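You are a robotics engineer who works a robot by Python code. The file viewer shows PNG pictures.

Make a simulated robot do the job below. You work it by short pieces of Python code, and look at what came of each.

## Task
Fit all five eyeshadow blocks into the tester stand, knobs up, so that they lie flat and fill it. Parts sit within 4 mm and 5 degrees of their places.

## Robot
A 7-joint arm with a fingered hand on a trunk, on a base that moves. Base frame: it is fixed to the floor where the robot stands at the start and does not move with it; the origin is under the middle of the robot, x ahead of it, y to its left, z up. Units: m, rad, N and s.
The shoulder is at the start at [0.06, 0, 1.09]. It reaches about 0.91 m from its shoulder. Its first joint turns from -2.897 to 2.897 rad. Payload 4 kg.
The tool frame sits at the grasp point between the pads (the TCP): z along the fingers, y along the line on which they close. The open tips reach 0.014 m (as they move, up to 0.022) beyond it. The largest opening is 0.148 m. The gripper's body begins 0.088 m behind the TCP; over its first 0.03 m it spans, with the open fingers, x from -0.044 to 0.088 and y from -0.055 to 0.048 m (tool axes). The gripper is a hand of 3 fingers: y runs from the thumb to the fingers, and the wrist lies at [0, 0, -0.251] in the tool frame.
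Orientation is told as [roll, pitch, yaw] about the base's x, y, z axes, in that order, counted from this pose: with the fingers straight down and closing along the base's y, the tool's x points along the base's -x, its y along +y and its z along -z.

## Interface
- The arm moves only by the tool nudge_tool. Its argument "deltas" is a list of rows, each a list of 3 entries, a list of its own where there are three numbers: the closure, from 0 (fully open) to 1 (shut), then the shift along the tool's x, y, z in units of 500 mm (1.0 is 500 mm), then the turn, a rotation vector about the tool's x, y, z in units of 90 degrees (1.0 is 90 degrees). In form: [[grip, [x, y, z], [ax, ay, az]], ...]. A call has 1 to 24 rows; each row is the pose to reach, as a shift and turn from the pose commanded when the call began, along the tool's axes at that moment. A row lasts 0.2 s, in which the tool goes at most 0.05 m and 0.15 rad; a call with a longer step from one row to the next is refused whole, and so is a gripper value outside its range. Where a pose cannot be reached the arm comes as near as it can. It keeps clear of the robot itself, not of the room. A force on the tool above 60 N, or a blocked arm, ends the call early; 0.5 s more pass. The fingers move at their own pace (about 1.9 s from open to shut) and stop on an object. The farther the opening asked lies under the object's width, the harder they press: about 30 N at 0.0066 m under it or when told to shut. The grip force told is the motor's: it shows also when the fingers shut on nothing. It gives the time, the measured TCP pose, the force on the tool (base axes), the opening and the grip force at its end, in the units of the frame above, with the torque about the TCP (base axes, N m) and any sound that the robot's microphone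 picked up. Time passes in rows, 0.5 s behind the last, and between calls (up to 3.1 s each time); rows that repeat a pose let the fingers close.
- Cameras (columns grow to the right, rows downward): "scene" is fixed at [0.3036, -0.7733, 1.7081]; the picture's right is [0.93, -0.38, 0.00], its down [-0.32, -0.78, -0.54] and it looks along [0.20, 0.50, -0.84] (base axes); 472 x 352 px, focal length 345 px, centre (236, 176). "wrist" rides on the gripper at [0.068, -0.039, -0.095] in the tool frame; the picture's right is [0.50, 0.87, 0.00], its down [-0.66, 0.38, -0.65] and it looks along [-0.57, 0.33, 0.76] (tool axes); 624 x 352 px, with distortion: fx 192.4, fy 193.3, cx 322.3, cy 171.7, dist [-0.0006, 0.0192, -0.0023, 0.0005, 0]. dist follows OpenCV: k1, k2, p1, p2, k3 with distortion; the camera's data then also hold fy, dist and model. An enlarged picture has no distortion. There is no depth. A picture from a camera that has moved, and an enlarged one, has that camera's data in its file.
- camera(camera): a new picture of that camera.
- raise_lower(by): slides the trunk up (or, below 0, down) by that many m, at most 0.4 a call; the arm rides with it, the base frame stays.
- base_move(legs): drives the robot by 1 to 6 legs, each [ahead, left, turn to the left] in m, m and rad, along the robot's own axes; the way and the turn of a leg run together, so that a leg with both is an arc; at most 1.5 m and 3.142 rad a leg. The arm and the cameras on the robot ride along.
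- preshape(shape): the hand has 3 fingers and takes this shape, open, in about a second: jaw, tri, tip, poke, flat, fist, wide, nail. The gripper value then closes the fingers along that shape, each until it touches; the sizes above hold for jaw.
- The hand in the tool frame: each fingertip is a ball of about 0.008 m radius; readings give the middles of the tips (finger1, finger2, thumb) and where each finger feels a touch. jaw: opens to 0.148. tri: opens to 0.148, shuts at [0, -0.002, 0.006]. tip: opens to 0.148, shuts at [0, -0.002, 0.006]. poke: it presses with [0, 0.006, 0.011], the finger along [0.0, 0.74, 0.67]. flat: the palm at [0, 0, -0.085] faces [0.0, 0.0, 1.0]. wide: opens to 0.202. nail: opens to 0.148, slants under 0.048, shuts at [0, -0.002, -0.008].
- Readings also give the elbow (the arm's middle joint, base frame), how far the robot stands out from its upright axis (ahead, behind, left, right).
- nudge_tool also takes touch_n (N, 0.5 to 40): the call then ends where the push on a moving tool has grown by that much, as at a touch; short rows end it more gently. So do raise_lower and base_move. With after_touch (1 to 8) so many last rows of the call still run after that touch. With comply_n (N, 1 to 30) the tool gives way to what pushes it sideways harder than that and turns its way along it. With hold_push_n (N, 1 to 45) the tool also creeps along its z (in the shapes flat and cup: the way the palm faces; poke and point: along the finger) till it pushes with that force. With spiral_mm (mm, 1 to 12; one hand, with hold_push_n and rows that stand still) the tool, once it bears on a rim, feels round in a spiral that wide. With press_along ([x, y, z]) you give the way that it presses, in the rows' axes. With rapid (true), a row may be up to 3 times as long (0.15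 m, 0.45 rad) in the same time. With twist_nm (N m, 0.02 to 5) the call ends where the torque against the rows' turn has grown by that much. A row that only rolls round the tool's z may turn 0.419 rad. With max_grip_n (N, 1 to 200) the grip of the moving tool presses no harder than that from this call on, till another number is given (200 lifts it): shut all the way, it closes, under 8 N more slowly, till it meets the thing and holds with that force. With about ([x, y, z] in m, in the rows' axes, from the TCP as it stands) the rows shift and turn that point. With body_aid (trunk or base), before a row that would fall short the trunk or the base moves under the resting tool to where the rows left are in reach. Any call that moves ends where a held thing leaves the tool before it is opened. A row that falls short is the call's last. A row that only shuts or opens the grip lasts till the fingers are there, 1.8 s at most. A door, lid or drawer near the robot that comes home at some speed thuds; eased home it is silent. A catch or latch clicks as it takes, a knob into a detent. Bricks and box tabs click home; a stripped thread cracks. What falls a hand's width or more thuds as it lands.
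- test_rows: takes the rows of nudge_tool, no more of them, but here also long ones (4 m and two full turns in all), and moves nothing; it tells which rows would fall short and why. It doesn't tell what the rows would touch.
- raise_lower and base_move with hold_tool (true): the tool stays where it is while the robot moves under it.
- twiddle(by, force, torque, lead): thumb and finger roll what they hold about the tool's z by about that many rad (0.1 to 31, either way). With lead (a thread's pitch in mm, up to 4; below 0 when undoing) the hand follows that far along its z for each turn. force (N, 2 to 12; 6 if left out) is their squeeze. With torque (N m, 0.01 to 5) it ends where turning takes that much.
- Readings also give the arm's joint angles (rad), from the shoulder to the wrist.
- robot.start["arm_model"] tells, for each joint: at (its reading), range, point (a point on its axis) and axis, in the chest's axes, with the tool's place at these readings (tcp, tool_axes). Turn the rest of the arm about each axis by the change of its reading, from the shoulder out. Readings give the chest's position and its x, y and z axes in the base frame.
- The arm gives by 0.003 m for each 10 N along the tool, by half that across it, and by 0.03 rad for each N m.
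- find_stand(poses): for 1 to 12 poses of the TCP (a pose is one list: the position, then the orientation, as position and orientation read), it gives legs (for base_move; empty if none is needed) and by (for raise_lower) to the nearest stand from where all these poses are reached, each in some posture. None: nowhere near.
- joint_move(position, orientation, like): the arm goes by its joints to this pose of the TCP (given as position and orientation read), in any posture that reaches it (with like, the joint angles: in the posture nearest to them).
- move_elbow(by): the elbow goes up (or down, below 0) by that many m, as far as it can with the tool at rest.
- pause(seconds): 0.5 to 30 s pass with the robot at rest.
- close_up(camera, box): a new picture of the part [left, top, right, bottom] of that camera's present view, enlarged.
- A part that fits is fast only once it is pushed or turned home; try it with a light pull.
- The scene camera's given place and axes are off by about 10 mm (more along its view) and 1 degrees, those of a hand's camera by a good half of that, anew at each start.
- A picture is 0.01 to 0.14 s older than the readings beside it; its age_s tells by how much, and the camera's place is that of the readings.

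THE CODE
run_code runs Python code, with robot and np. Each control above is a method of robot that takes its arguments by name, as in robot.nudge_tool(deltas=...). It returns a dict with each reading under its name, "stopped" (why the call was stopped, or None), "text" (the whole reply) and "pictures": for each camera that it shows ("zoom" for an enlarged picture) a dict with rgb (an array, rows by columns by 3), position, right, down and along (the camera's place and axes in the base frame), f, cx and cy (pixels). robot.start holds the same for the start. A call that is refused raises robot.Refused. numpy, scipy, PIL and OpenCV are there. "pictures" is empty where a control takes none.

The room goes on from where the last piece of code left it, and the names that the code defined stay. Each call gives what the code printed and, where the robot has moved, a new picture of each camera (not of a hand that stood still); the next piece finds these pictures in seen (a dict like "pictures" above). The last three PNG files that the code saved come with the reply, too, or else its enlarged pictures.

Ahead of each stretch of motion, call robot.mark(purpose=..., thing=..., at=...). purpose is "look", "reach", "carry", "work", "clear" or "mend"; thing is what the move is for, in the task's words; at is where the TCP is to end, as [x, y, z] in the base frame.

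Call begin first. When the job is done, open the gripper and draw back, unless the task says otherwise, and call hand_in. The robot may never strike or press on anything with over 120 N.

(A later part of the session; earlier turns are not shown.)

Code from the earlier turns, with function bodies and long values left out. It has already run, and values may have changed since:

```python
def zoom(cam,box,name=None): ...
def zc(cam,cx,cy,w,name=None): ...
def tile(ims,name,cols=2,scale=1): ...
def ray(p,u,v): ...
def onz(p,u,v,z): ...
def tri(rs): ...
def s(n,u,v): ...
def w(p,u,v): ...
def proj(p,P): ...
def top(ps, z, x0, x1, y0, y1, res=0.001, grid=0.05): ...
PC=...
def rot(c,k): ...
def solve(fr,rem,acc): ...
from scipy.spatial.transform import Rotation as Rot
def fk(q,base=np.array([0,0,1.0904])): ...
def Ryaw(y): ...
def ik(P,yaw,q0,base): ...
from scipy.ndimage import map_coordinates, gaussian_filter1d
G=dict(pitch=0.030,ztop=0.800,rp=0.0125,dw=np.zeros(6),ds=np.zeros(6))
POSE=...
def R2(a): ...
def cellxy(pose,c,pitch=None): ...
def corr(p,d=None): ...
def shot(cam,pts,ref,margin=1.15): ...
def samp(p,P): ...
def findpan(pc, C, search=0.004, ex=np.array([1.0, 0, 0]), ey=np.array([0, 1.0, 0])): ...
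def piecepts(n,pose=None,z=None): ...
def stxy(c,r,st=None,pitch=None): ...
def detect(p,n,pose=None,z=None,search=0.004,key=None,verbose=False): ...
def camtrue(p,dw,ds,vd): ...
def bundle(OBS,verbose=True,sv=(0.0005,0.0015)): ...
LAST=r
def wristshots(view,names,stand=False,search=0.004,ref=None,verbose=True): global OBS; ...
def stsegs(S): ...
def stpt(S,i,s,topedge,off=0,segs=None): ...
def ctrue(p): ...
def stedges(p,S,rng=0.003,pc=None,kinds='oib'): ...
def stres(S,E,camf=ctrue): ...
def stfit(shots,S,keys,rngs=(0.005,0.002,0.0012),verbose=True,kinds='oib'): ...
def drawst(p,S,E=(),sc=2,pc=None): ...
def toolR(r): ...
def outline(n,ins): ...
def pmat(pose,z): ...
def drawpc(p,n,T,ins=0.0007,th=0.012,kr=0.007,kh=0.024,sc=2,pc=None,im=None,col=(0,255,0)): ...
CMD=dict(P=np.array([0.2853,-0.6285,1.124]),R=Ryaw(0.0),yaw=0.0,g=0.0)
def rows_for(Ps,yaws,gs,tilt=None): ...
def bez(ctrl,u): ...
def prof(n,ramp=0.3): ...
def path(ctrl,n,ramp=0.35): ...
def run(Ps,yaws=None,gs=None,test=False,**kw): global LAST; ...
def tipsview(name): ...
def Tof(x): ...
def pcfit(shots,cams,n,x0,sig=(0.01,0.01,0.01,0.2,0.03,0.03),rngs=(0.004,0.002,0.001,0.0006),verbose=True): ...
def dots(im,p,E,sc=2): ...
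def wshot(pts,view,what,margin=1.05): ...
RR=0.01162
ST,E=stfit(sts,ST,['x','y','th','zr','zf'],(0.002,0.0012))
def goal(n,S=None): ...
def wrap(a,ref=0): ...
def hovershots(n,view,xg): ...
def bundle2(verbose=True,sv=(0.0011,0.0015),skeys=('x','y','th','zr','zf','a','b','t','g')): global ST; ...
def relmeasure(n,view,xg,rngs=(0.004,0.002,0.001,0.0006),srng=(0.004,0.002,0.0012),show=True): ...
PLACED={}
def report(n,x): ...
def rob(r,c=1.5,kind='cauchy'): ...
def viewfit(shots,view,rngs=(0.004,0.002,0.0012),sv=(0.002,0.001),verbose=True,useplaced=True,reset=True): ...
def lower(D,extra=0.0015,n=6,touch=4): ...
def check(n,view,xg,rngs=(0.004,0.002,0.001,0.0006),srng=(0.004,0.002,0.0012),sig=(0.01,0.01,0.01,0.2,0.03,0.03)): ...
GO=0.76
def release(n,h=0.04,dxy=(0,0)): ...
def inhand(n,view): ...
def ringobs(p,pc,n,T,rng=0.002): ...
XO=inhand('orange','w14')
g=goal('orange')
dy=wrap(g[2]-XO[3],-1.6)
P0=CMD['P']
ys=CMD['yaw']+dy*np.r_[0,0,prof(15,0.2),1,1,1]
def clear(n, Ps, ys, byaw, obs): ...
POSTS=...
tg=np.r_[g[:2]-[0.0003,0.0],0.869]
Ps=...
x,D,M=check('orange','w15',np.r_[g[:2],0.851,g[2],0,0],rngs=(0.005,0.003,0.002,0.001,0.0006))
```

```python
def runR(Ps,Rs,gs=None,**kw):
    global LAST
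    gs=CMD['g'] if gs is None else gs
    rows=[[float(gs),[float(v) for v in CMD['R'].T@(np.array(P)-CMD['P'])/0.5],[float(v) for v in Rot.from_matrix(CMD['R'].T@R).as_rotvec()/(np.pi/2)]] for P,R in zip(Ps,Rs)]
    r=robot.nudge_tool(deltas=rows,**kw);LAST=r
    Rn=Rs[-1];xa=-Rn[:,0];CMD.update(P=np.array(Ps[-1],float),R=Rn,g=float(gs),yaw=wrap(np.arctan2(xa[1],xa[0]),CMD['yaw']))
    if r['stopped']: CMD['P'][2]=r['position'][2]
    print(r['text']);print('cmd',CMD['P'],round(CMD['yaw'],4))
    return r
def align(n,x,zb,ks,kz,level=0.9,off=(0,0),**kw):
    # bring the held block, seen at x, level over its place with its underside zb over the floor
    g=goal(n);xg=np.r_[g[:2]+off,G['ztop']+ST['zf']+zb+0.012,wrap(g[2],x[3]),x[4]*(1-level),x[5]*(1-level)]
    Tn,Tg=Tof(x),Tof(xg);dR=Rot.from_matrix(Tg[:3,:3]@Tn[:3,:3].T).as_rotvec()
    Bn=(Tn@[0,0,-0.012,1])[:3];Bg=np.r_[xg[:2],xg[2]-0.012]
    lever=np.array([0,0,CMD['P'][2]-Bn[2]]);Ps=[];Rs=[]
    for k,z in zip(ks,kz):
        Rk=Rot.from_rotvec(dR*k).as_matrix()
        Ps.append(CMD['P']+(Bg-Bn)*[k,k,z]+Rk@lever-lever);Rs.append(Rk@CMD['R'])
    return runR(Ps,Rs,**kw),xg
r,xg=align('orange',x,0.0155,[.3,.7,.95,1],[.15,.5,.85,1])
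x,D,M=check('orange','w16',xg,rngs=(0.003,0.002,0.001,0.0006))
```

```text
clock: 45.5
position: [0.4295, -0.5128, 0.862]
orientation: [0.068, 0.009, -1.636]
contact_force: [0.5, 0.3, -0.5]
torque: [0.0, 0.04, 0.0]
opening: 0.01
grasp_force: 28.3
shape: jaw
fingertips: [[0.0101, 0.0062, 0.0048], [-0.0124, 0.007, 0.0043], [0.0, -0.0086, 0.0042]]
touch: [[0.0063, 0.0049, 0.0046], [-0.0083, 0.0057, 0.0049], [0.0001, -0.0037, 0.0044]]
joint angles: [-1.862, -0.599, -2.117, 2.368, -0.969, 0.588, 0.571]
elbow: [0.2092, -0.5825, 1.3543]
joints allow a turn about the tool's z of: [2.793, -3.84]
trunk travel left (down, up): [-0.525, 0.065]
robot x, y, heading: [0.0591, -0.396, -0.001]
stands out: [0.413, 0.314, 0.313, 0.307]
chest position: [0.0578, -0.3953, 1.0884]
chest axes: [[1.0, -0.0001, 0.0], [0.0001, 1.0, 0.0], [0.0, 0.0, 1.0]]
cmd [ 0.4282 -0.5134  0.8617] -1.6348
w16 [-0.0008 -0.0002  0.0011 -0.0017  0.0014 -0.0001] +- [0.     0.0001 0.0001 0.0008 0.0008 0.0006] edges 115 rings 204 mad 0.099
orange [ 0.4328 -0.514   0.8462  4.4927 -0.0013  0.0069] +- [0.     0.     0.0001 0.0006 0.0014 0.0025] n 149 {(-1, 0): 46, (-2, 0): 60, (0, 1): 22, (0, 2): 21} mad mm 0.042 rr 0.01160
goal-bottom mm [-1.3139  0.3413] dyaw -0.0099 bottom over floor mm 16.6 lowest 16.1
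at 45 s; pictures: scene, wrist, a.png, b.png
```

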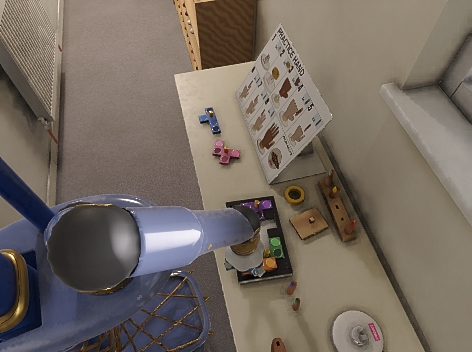

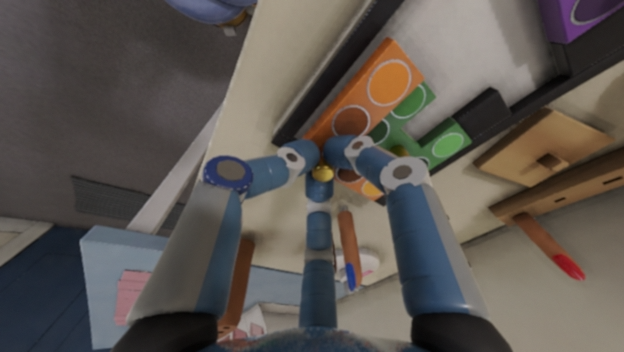

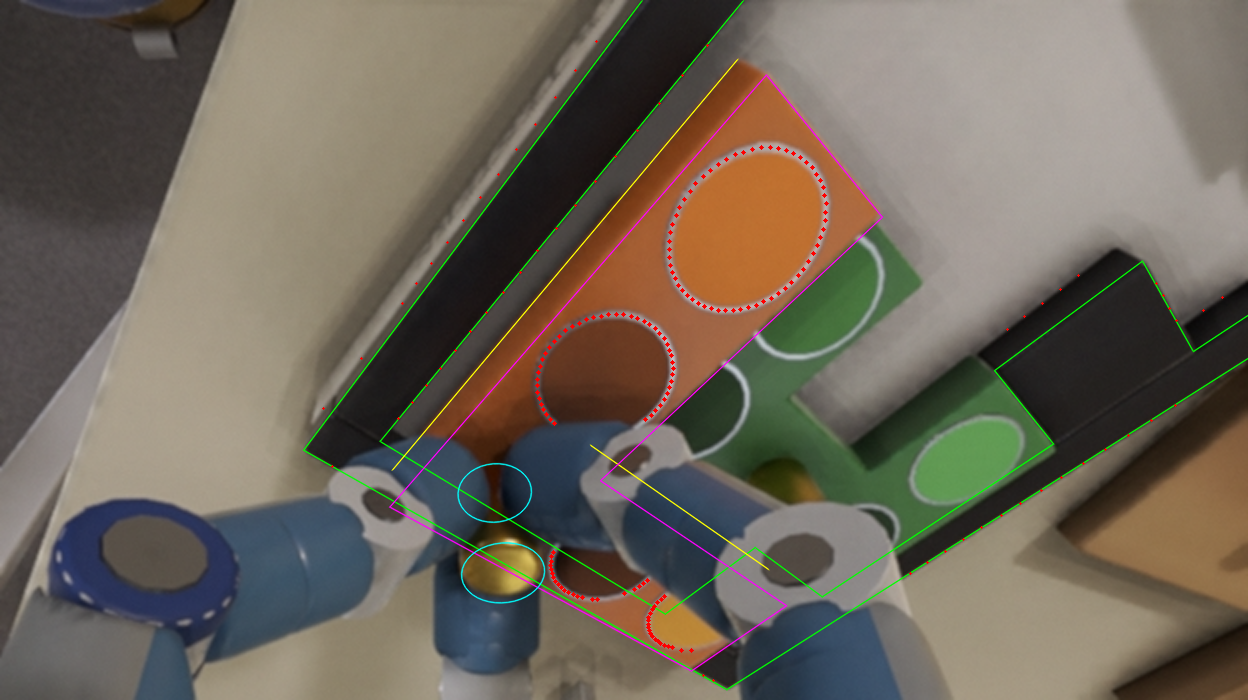

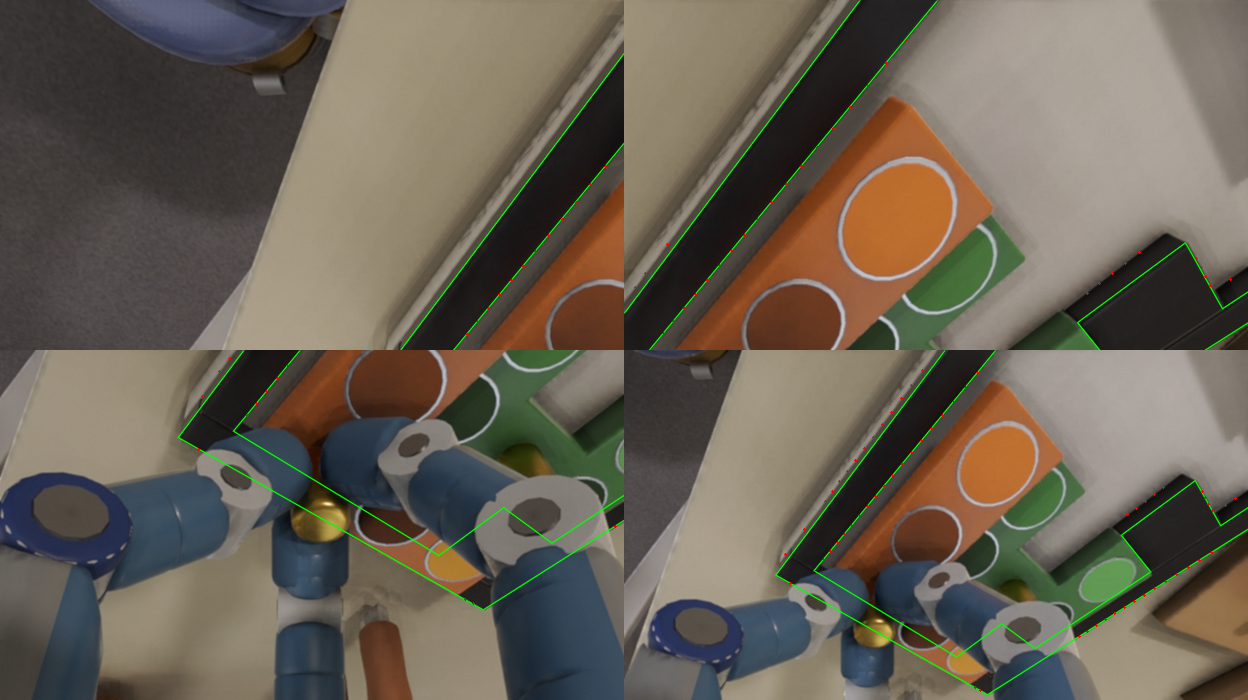

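```python
r,xg=align('orange',x,-0.0015,[.85,1,1,1,1,1,1,1],[.06,.16,.3,.45,.6,.75,.88,1],level=0,off=(-0.0003,0.0002),touch_n=4)
xg[2]=G['ztop']+ST['zf']+0.012
x,D,M=check('orange','w17',xg)
```

```text
clock: 47.8
position: [0.4272, -0.5117, 0.8455]
orientation: [0.069, 0.008, -1.646]
contact_force: [1.2, -0.3, 1.5]
torque: [0.0, 0.01, -0.01]
opening: 0.0099
grasp_force: 28.1
shape: jaw
fingertips: [[0.0101, 0.0062, 0.0048], [-0.0124, 0.007, 0.0043], [0.0, -0.0086, 0.0042]]
touch: [[0.0057, 0.0054, 0.0046], [-0.0078, 0.0047, 0.0046], [0.0005, -0.0032, 0.0039]]
joint angles: [-1.922, -0.623, -2.192, 2.381, -1.047, 0.546, 0.648]
elbow: [0.2214, -0.5858, 1.3486]
joints allow a turn about the tool's z of: [2.618, -3.84]
trunk travel left (down, up): [-0.524, 0.066]
robot x, y, heading: [0.0591, -0.396, -0.001]
stands out: [0.411, 0.314, 0.313, 0.307]
chest position: [0.0577, -0.3953, 1.0884]
chest axes: [[1.0, -0.0001, 0.0], [0.0001, 1.0, 0.0], [0.0, 0.0, 1.0]]
stopped in row 8: the force on the tool changed by as much as was asked; the commanded pose now lies on the row's line, as far along as the tool got
cmd [ 0.4266 -0.5129  0.8455] -1.6447
w17 [-0.0005  0.0001 -0.     -0.0007  0.0023 -0.0005] +- [0.     0.0001 0.0001 0.0007 0.0008 0.0006] edges 100 rings 239 mad 0.057
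orange [ 0.4309 -0.5128  0.8298  4.484  -0.0019  0.0041] +- [0.     0.     0.0001 0.0006 0.0015 0.0025] n 146 {(-1, 0): 46, (-2, 0): 60, (0, 1): 22, (0, 2): 18} mad mm 0.042 rr 0.01160
goal-bottom mm [ 0.5068 -0.8382] dyaw -0.0012 bottom over floor mm 0.2 lowest -0.1
at 48 s; pictures: scene, wrist, a.png, b.png
```

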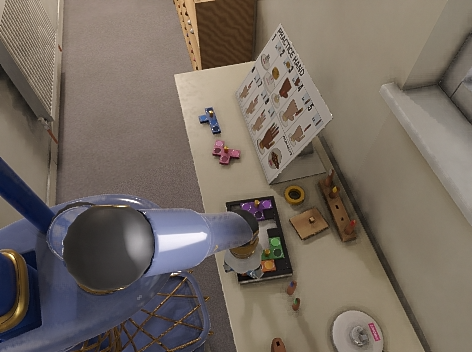

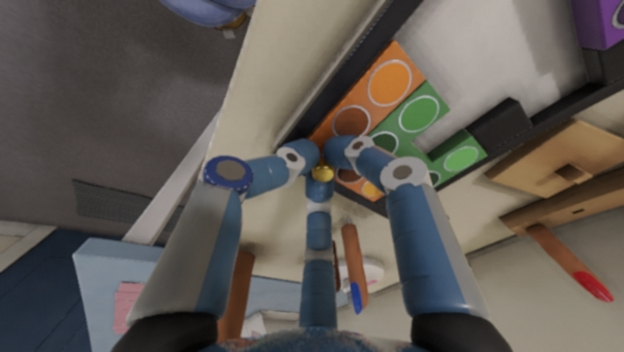

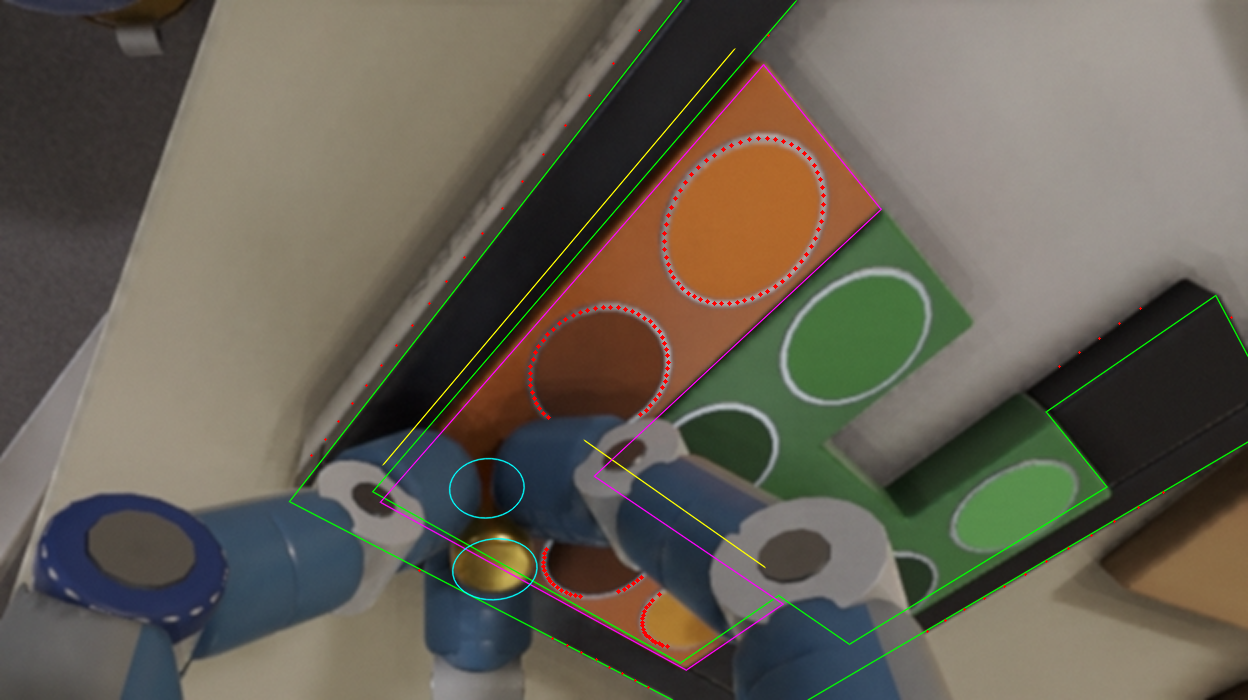

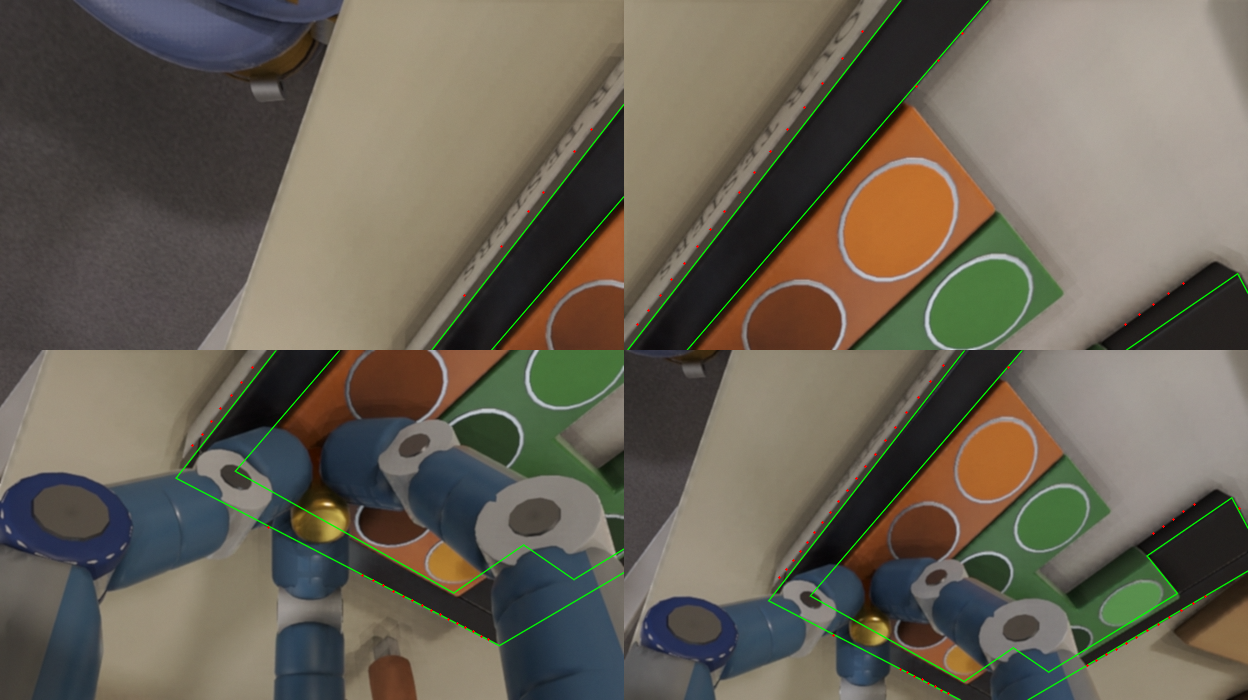

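```python
def release(n,h=0.04):
    P0=CMD['P'].copy();end=P0+[0,0,h]
    robot.mark(purpose="clear",thing=n+" eyeshadow block",at=[float(v) for v in end])
    Ps=np.vstack([P0,path([P0+[0,0,h*0.8],end],4,0.4)])
    rv=Rot.from_matrix(Ryaw(CMD['yaw'])@CMD['R'].T).as_rotvec()
    return runR(Ps,[Rot.from_rotvec(rv*k).as_matrix()@CMD['R'] for k in(0,0,.35,.8,1)],gs=GO)
r=release('orange')
xp,D,M=check('orange','w18',np.r_[x[:4],0,0])
PLACED['orange']=np.r_[xp[:2],G['ztop']+ST['zf']+0.012,xp[3],0,0]
tg=np.r_[np.array(POSE['pink'][:2])-[0.0005,0.0],0.8315];P0=CMD['P']
Ps=path([[P0[0]+0.01,P0[1]+0.07,0.925],[tg[0]-0.02,tg[1]-0.06,0.925],[tg[0],tg[1],0.915],[tg[0],tg[1],0.89],tg],16,0.35)
print(Ps);run(Ps,test=True)
```

```text
clock: 50.3
position: [0.4252, -0.513, 0.8855]
orientation: [-0.001, 0.005, -1.646]
contact_force: [-0.9, 0.4, -0.2]
torque: [0.03, 0.0, -0.04]
opening: 0.0347
grasp_force: 0.0
shape: jaw
fingertips: [[0.0228, 0.0133, 0.0062], [-0.022, 0.0131, 0.0058], [0.0001, -0.0252, 0.0067]]
joint angles: [-1.812, -0.592, -2.018, 2.314, -0.838, 0.737, 0.48]
elbow: [0.1974, -0.5831, 1.3607]
joints allow a turn about the tool's z of: [2.967, -3.84]
trunk travel left (down, up): [-0.524, 0.066]
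robot x, y, heading: [0.0591, -0.396, -0.001]
stands out: [0.423, 0.314, 0.313, 0.307]
chest position: [0.0579, -0.3953, 1.0884]
chest axes: [[1.0, -0.0001, -0.0001], [0.0001, 1.0, 0.0], [0.0001, 0.0, 1.0]]
cmd [ 0.4266 -0.5129  0.8855] -1.6447
w18 [-0.0005  0.0012  0.0018 -0.0009  0.0034 -0.0012] +- [0.0001 0.0001 0.0001 0.0008 0.0007 0.0006] edges 123 rings 279 mad 0.14
orange [ 0.4304 -0.5125  0.8303  4.4809  0.0014  0.009 ] +- [0.     0.     0.0001 0.0005 0.0019 0.0024] n 167 {(-1, 0): 60, (-2, 0): 60, (0, 1): 25, (0, 2): 22} mad mm 0.039 rr 0.01162
goal-bottom mm [ 1.047  -1.2145] dyaw 0.0018 bottom over floor mm 0.7 lowest -0.0
[[ 0.4271 -0.5094  0.8873]
 [ 0.429  -0.4987  0.8918]
 [ 0.4326 -0.4803  0.8975]
 [ 0.4384 -0.454   0.9032]
 [ 0.4462 -0.42    0.9084]
 [ 0.4564 -0.3782  0.9127]
 [ 0.467  -0.3356  0.9153]
 [ 0.478  -0.293   0.9164]
 [ 0.4892 -0.2505  0.9158]
 [ 0.5007 -0.2082  0.9128]
 [ 0.5121 -0.1672  0.9054]
 [ 0.5208 -0.1368  0.8904]
 [ 0.5245 -0.1244  0.8667]
 [ 0.5251 -0.1227  0.8472]
 [ 0.5251 -0.1226  0.8354]
 [ 0.5251 -0.1226  0.8315]]
would fall short: row 13, 14, 15, 16 (row 13: joint 1 at its end (1 is at the shoulder); short by 0.025 m and 0.0 rad; another posture of the arm reaches the last pose; with body_aid the robot looks for a place from which the rows are in reach)
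fingertips at the last pose, as now bent (base frame): [[0.54, -0.1, 0.826], [0.536, -0.144, 0.826], [0.5, -0.12, 0.826]]
at 50 s; pictures: scene, wrist, a.png, b.png
```

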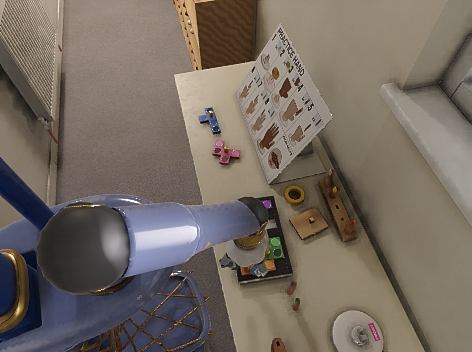

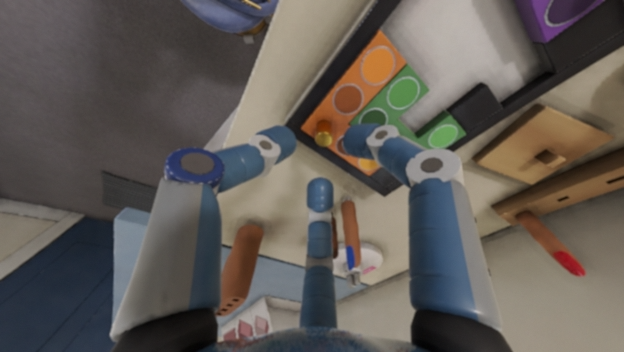

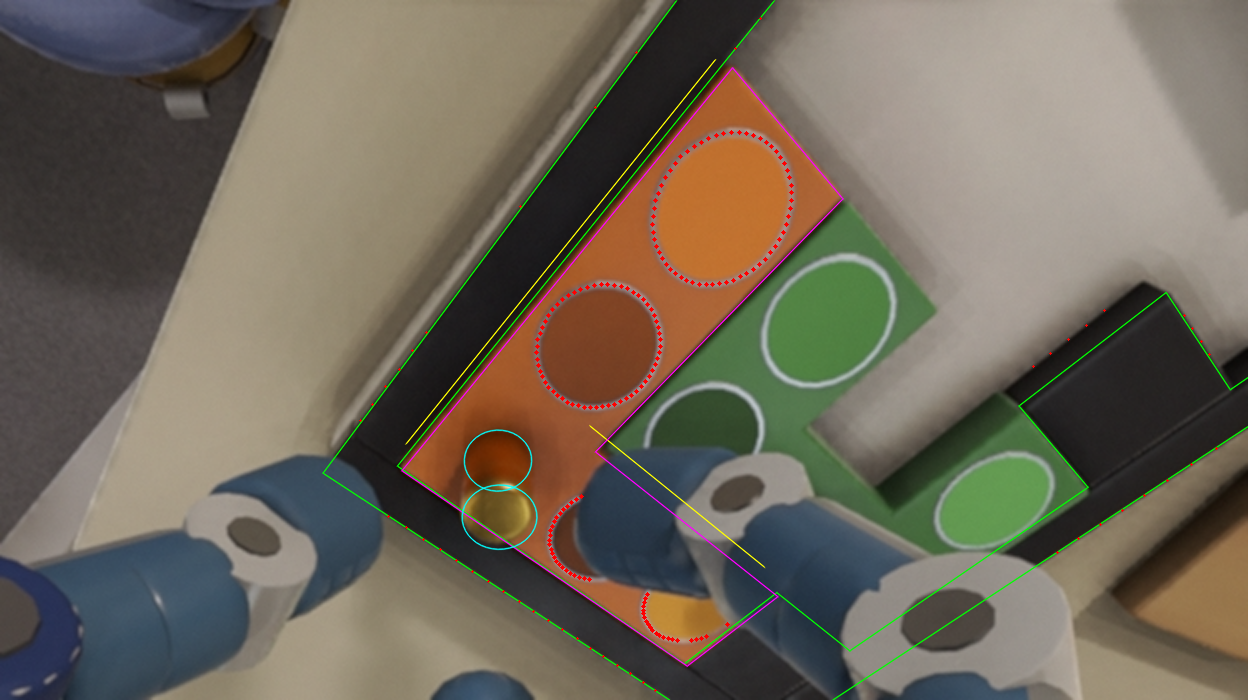

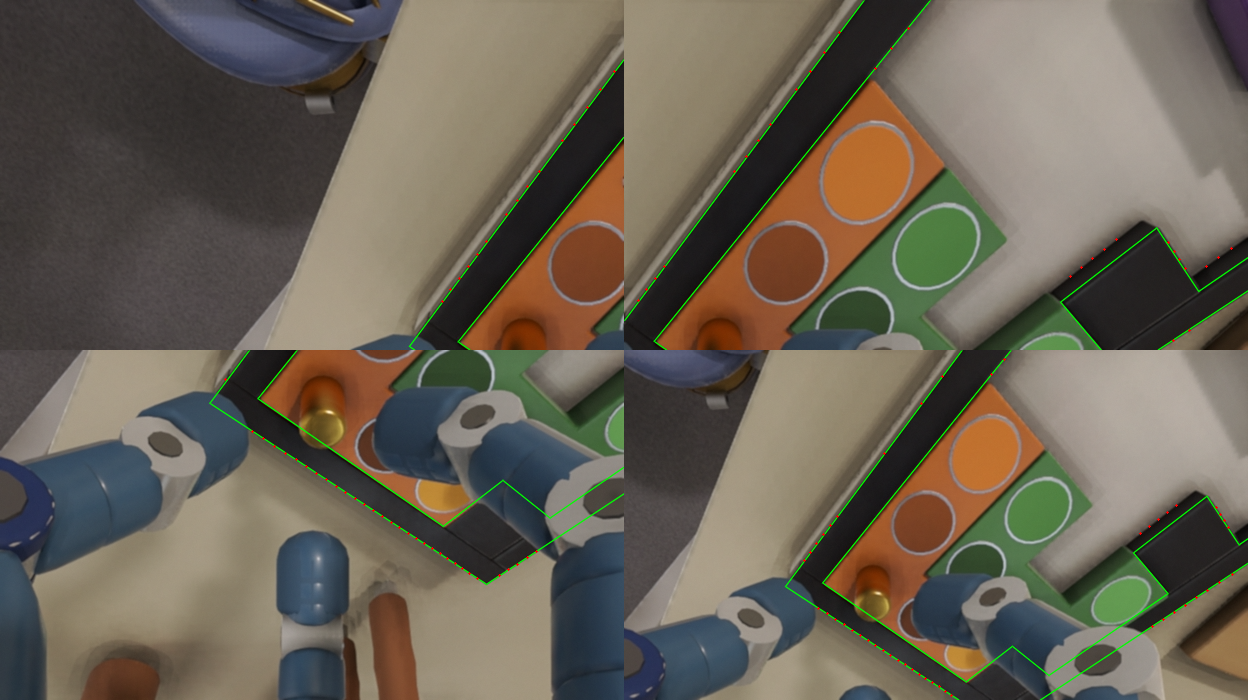

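```python
robot.mark(purpose="reach",thing="pink eyeshadow block",at=[float(v) for v in tg])
before=LAST
r=robot.base_move(legs=[[0.043,0.38,0.0]]);LAST=r;print(r['text'])
dh=r['robot x, y, heading'][2]-before['robot x, y, heading'][2]
CMD['P']=np.r_[np.array(r['position'][:2])+[0.0007,-0.0005],CMD['P'][2]];CMD['yaw']=CMD['yaw']+(r['orientation'][2]-before['orientation'][2]);CMD['R']=Ryaw(CMD['yaw'])
print(CMD,dh)
xx=inhand('pink','w19')
```

```text
clock: 52.9
position: [0.4703, -0.1413, 0.8865]
orientation: [-0.001, 0.005, -1.638]
contact_force: [-0.3, -0.6, 0.1]
torque: [-0.01, 0.0, -0.05]
opening: 0.0347
grasp_force: 0.1
shape: jaw
fingertips: [[0.0228, 0.0133, 0.0062], [-0.022, 0.0131, 0.0058], [0.0001, -0.0252, 0.0067]]
joint angles: [-1.812, -0.592, -2.019, 2.314, -0.84, 0.737, 0.48]
elbow: [0.2432, -0.2147, 1.3601]
trunk travel left (down, up): [-0.524, 0.066]
robot x, y, heading: [0.1005, -0.0295, 0.004]
stands out: [0.423, 0.334, 0.312, 0.312]
chest position: [0.1015, -0.0264, 1.0887]
chest axes: [[1.0, 0.0068, 0.0], [-0.0068, 1.0, 0.0003], [0.0, -0.0003, 1.0]]
{'P': array([ 0.471 , -0.1418,  0.8855]), 'R': array([[ 0.0659,  0.9978,  0.    ],
       [ 0.9978, -0.0659,  0.    ],
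       [ 0.    ,  0.    , -1.    ]]), 'yaw': np.float64(-1.6367321653488247), 'g': 0.76} 0.005
pink [ 0.5256 -0.1235  0.8116 -0.5616  0.0006 -0.0137] +- [0.0001 0.     0.0002 0.0014 0.0039 0.0062] n 84 {(1, 0): 0, (0, -1): 13, (-1, 0): 30, (-1, 1): 41} mad mm 0.024 rr 0.01160
moved by [ 0.0378 -0.9691] turned 0.0032417141385657766 block-cmd [ 54.6332  18.2518 -73.8833]
at 53 s; pictures: scene, wrist, a.png
```

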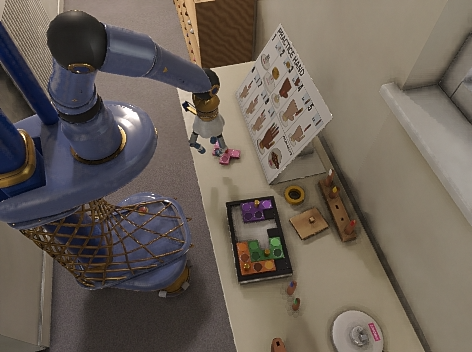

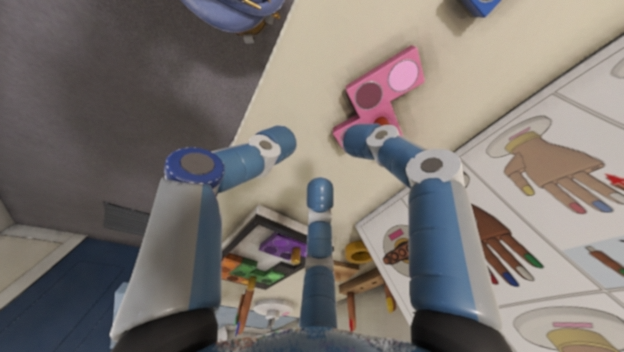

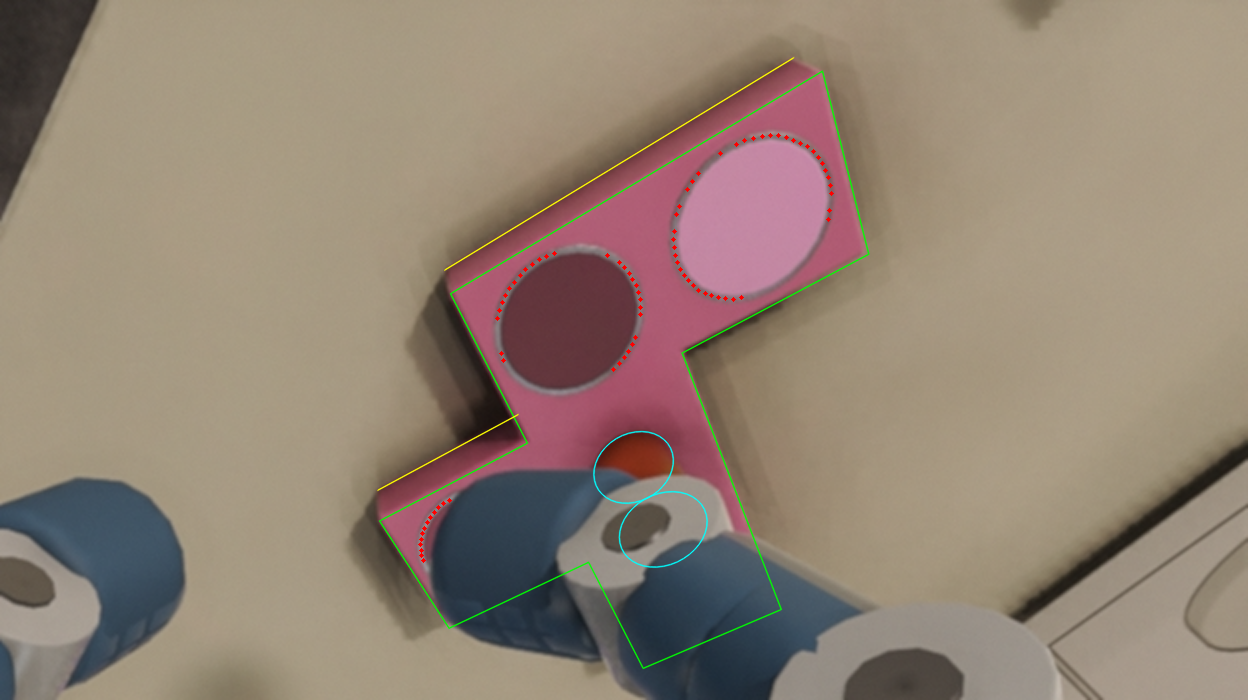

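```python
tg=np.array([0.5252,-0.1232,0.8308])
Ps=path([[tg[0]-0.01,tg[1]-0.003,0.89],[tg[0],tg[1],0.89],[tg[0],tg[1],0.88],tg],8,0.4);print(Ps)
robot.mark(purpose="reach",thing="pink eyeshadow block",at=[float(v) for v in tg])
r=run(Ps)
xx=inhand('pink','w20')
```

```text
[[ 0.4742 -0.1407  0.8858]
 [ 0.484  -0.1372  0.8868]
 [ 0.5002 -0.1316  0.8878]
 [ 0.5199 -0.1249  0.8829]
 [ 0.5248 -0.1233  0.8618]
 [ 0.5252 -0.1232  0.8446]
 [ 0.5252 -0.1232  0.8342]
 [ 0.5252 -0.1232  0.8308]]
clock: 54.7
position: [0.5232, -0.1221, 0.8305]
orientation: [-0.001, 0.005, -1.638]
contact_force: [-0.5, -1.5, 0.3]
torque: [0.01, -0.01, -0.01]
opening: 0.0347
grasp_force: 0.1
shape: jaw
fingertips: [[0.0228, 0.0133, 0.0062], [-0.022, 0.0131, 0.0058], [0.0001, -0.0252, 0.0067]]
joint angles: [-2.114, -0.784, -2.227, 2.162, -1.011, 0.716, 0.667]
elbow: [0.3194, -0.2282, 1.3097]
joints allow a turn about the tool's z of: [2.618, -3.84]
trunk travel left (down, up): [-0.524, 0.066]
robot x, y, heading: [0.1005, -0.0298, 0.004]
stands out: [0.479, 0.334, 0.313, 0.312]
chest position: [0.1015, -0.0264, 1.0888]
chest axes: [[1.0, 0.0069, -0.0001], [-0.0069, 1.0, 0.0], [0.0001, 0.0, 1.0]]
cmd [ 0.5252 -0.1232  0.8308] -1.6367 meas-cmd [-2.   1.1 -0.3]
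pink [ 0.5266 -0.1221  0.8108 -0.5661  0.0035  0.0023] +- [0.     0.     0.0001 0.0006 0.0026 0.0024] n 136 {(1, 0): 39, (0, -1): 21, (-1, 0): 25, (-1, 1): 51} mad mm 0.055 rr 0.01162
moved by [1.0445 0.5086] turned -0.0012633332212015347 block-cmd [  1.4399   1.1295 -19.9739]
at 55 s; pictures: scene, wrist, a.png
```

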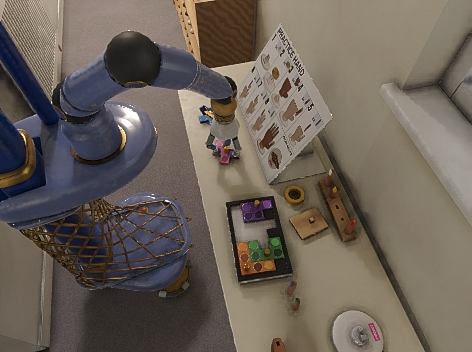

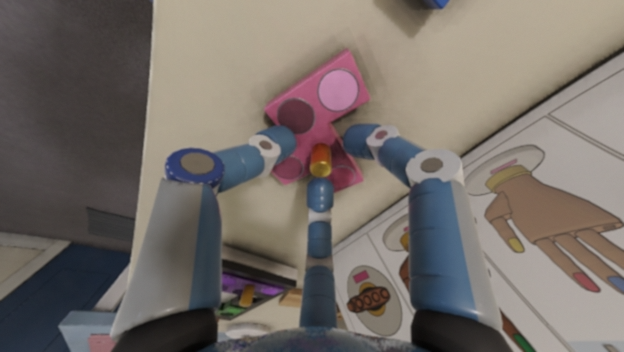

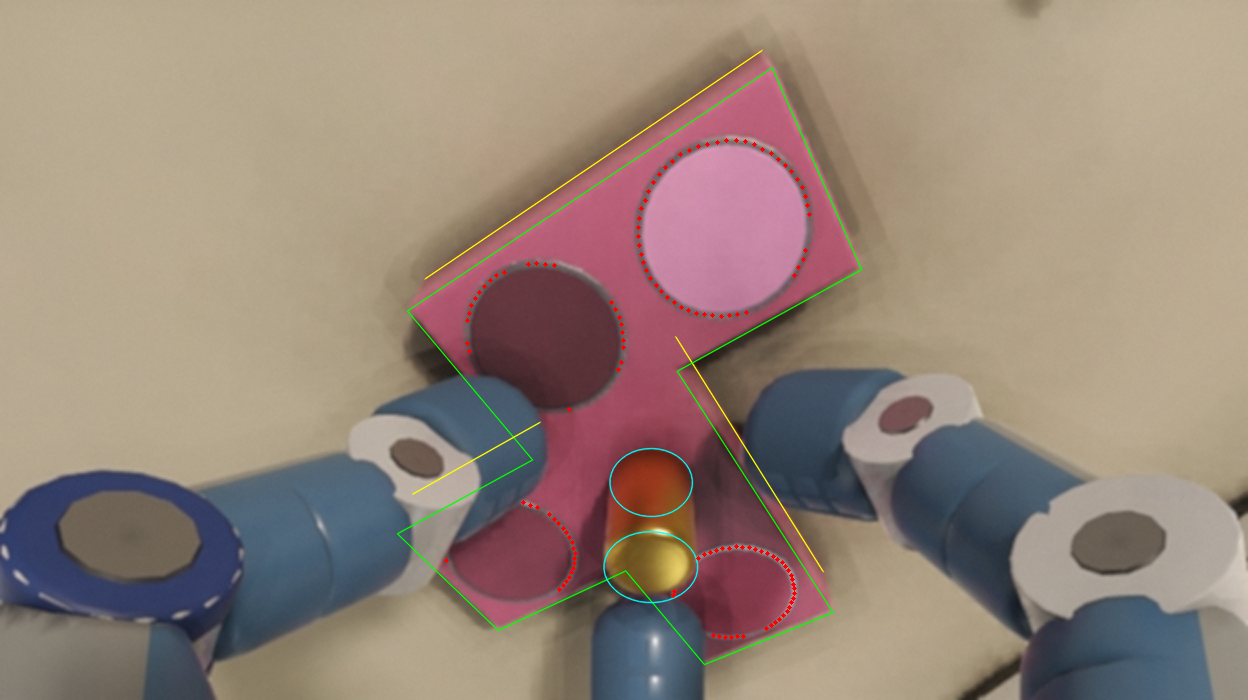

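```python
r=run([CMD['P']],gs=1.0,max_grip_n=22)
XK=inhand('pink','w21')
g=goal('pink');dy=wrap(g[2]-XK[3],-1.2);print(g,dy)
tg=np.r_[g[:2]-[0.0008,-0.0002],0.866];P0=CMD['P']
Ps=path([[P0[0],P0[1],0.925],[P0[0]-0.01,P0[1]-0.08,0.925],[tg[0]-0.005,tg[1]+0.03,0.925],[tg[0],tg[1],0.93],[tg[0],tg[1],0.92],tg],17,0.3)
ys=CMD['yaw']+dy*np.r_[0,0,prof(11,0.2),1,1,1,1]
print(np.c_[Ps,ys],np.abs(np.diff(ys)).max())
POSTS['oknob']=(*PLACED['orange'][:2],0.852)
clear('pink',Ps,ys,XK[3],POSTS);run(Ps,ys,test=True)
```

```text
clock: 56.5
position: [0.5231, -0.1222, 0.8306]
orientation: [0.001, 0.005, -1.638]
contact_force: [-0.1, -0.7, 0.2]
mean force: [-0.06, 0.02, 0.26]
torque: [0.08, 0.02, 0.02]
opening: 0.0092
grasp_force: 22.1
shape: jaw
fingertips: [[0.0106, 0.0058, 0.0063], [-0.0113, 0.0062, 0.005], [0.0002, -0.0101, 0.0055]]
touch: [[0.006, 0.0039, 0.0059], [-0.0059, 0.004, 0.006], [-0.0004, -0.0059, 0.0051]]
joint angles: [-2.114, -0.784, -2.227, 2.164, -1.011, 0.716, 0.667]
elbow: [0.3194, -0.2282, 1.3097]
joints allow a turn about the tool's z of: [2.618, -3.84]
trunk travel left (down, up): [-0.524, 0.066]
robot x, y, heading: [0.1005, -0.0298, 0.004]
stands out: [0.479, 0.334, 0.313, 0.312]
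chest position: [0.1016, -0.0264, 1.0887]
chest axes: [[1.0, 0.0069, -0.0001], [-0.0069, 1.0, 0.0], [0.0001, 0.0, 1.0]]
cmd [ 0.5252 -0.1232  0.8308] -1.6367 meas-cmd [-2.1  1.  -0.2]
pink [ 0.5262 -0.1221  0.8119 -0.5671 -0.0051  0.0203] +- [0.     0.     0.0001 0.0007 0.0025 0.0022] n 132 {(1, 0): 31, (0, -1): 7, (-1, 0): 40, (-1, 1): 54} mad mm 0.054 rr 0.01162
moved by [0.585  0.4771] turned -0.002197225390409785 block-cmd [  0.9803   1.0979 -18.8687]
[ 0.5103 -0.4397  4.4827] -1.2333856230176614
[[ 0.5252 -0.1232  0.8341 -1.6367]
 [ 0.5251 -0.124   0.844  -1.6367]
 [ 0.5247 -0.1277  0.8601 -1.6685]
 [ 0.5235 -0.1397  0.8798 -1.7639]
 [ 0.5214 -0.1639  0.8969 -1.9038]
 [ 0.519  -0.1956  0.9081 -2.0436]
 [ 0.5167 -0.2287  0.9148 -2.1835]
 [ 0.5147 -0.2622  0.919  -2.3234]
 [ 0.5129 -0.2958  0.9217 -2.4632]
 [ 0.5114 -0.3296  0.9231 -2.6031]
 [ 0.5101 -0.3634  0.9233 -2.743 ]
 [ 0.5093 -0.3972  0.9215 -2.8383]
 [ 0.5091 -0.4259  0.9144 -2.8701]
 [ 0.5094 -0.4383  0.8958 -2.8701]
 [ 0.5095 -0.4394  0.8793 -2.8701]
 [ 0.5095 -0.4395  0.8693 -2.8701]
 [ 0.5095 -0.4395  0.866  -2.8701]] 0.13986847271334324
bluef (np.float64(0.111), 14); greenf (np.float64(0.149), 15); redf (np.float64(0.193), 16); gknob (np.float64(0.005), 14); pknob (np.float64(0.035), 11); oknob (np.float64(0.054), 14); 
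every row is in reach
fingertips at the last pose, as now bent (base frame): [[0.52, -0.442, 0.86], [0.499, -0.447, 0.861], [0.505, -0.429, 0.861]]
at 57 s; pictures: scene, wrist, a.png
```

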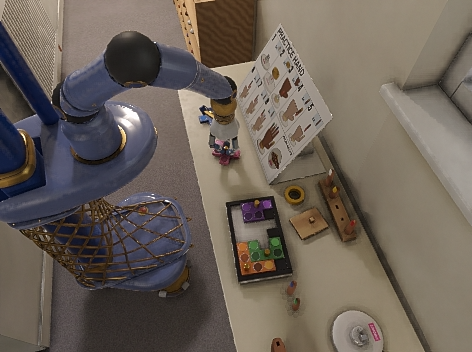

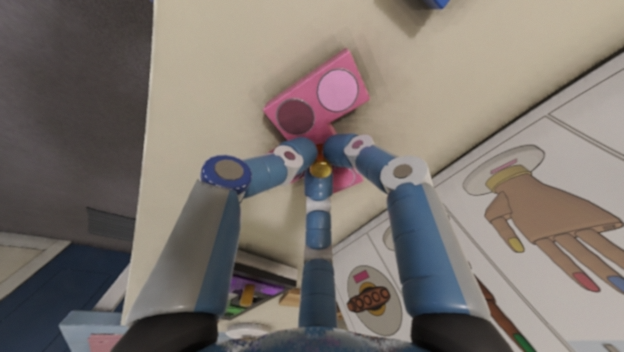

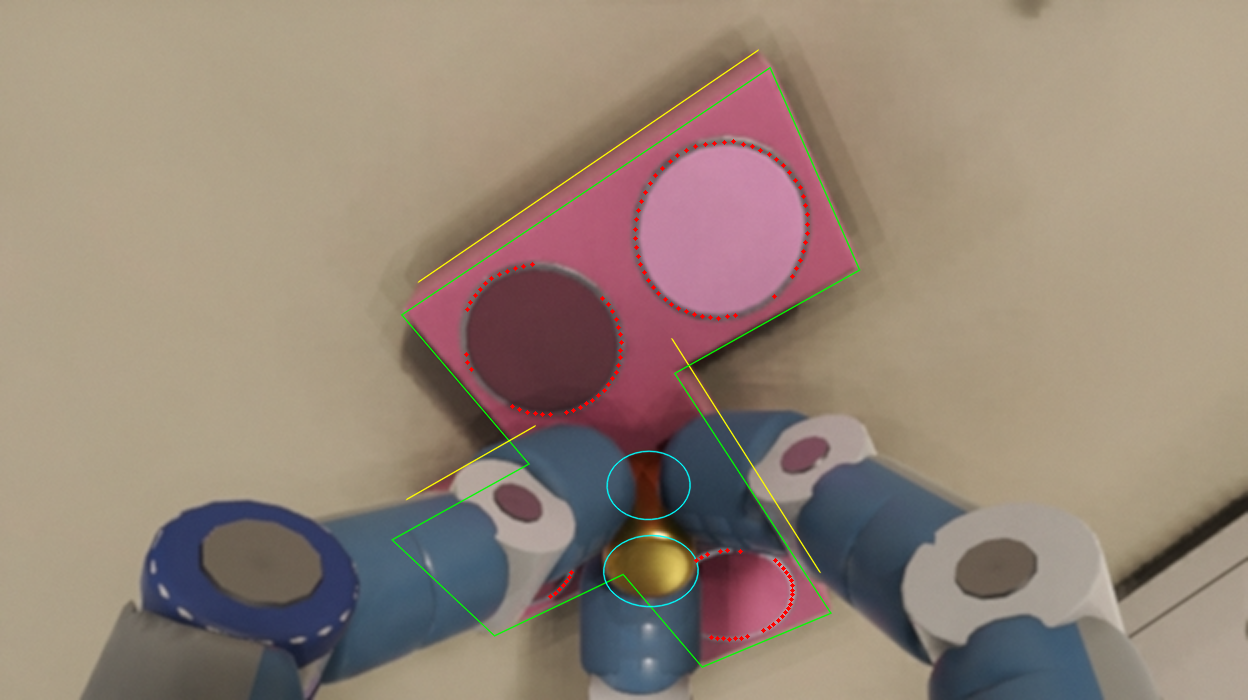

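```python
tg=np.r_[g[:2]-[0.0010,-0.0005],0.867]
Ps=path([[P0[0],P0[1],0.925],[P0[0]-0.01,P0[1]-0.08,0.925],[tg[0]-0.005,tg[1]+0.03,0.925],[tg[0],tg[1],0.93],[tg[0],tg[1],0.92],tg],17,0.3)
robot.mark(purpose="carry",thing="pink eyeshadow block",at=[float(tg[0]),float(tg[1]),0.848])
r=run(Ps,ys)
x,D,M=check('pink','w22',np.r_[g[:2],0.849,g[2],0,0],rngs=(0.005,0.003,0.002,0.001,0.0006))
```

```text
clock: 60.4
position: [0.5074, -0.4393, 0.8646]
orientation: [-0.005, -0.001, -2.869]
contact_force: [0.5, 0.7, -0.6]
torque: [0.0, -0.03, -0.01]
opening: 0.0091
grasp_force: 21.7
shape: jaw
fingertips: [[0.0106, 0.0058, 0.0063], [-0.0113, 0.0062, 0.005], [0.0002, -0.0101, 0.0055]]
touch: [[0.0057, 0.0037, 0.0057], [-0.0069, 0.0034, 0.0061], [0.0002, -0.0053, 0.0039]]
joint angles: [-1.71, -1.035, -2.217, 1.456, -0.876, 1.101, 0.974]
elbow: [0.2347, -0.3226, 1.2433]
joints allow a turn about the tool's z of: [2.094, -4.189]
trunk travel left (down, up): [-0.524, 0.066]
robot x, y, heading: [0.1005, -0.0298, 0.004]
stands out: [0.485, 0.334, 0.313, 0.467]
chest position: [0.1006, -0.0273, 1.089]
chest axes: [[1.0, 0.0069, 0.0], [-0.0069, 1.0, 0.0001], [0.0, -0.0001, 1.0]]
cmd [ 0.5093 -0.4392  0.867 ] -2.8701 meas-cmd [-1.867  -0.0995 -2.4   ]
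w22 [-0.0001 -0.0016  0.0009 -0.0025 -0.0018 -0.0002] +- [0.     0.     0.0001 0.0005 0.0007 0.0004] edges 62 rings 535 mad 0.064
pink [ 0.5082 -0.4414  0.8469  4.4962  0.0231  0.0218] +- [0.     0.0001 0.0001 0.0008 0.0028 0.0028] n 91 {(1, 0): 18, (0, -1): 7, (-1, 0): 12, (-1, 1): 54} mad mm 0.063 rr 0.01164
goal-bottom mm [2.3607 1.3945] dyaw -0.0135 bottom over floor mm 17.3 lowest 16.2
at 60 s; pictures: scene, wrist, a.png, b.png
```

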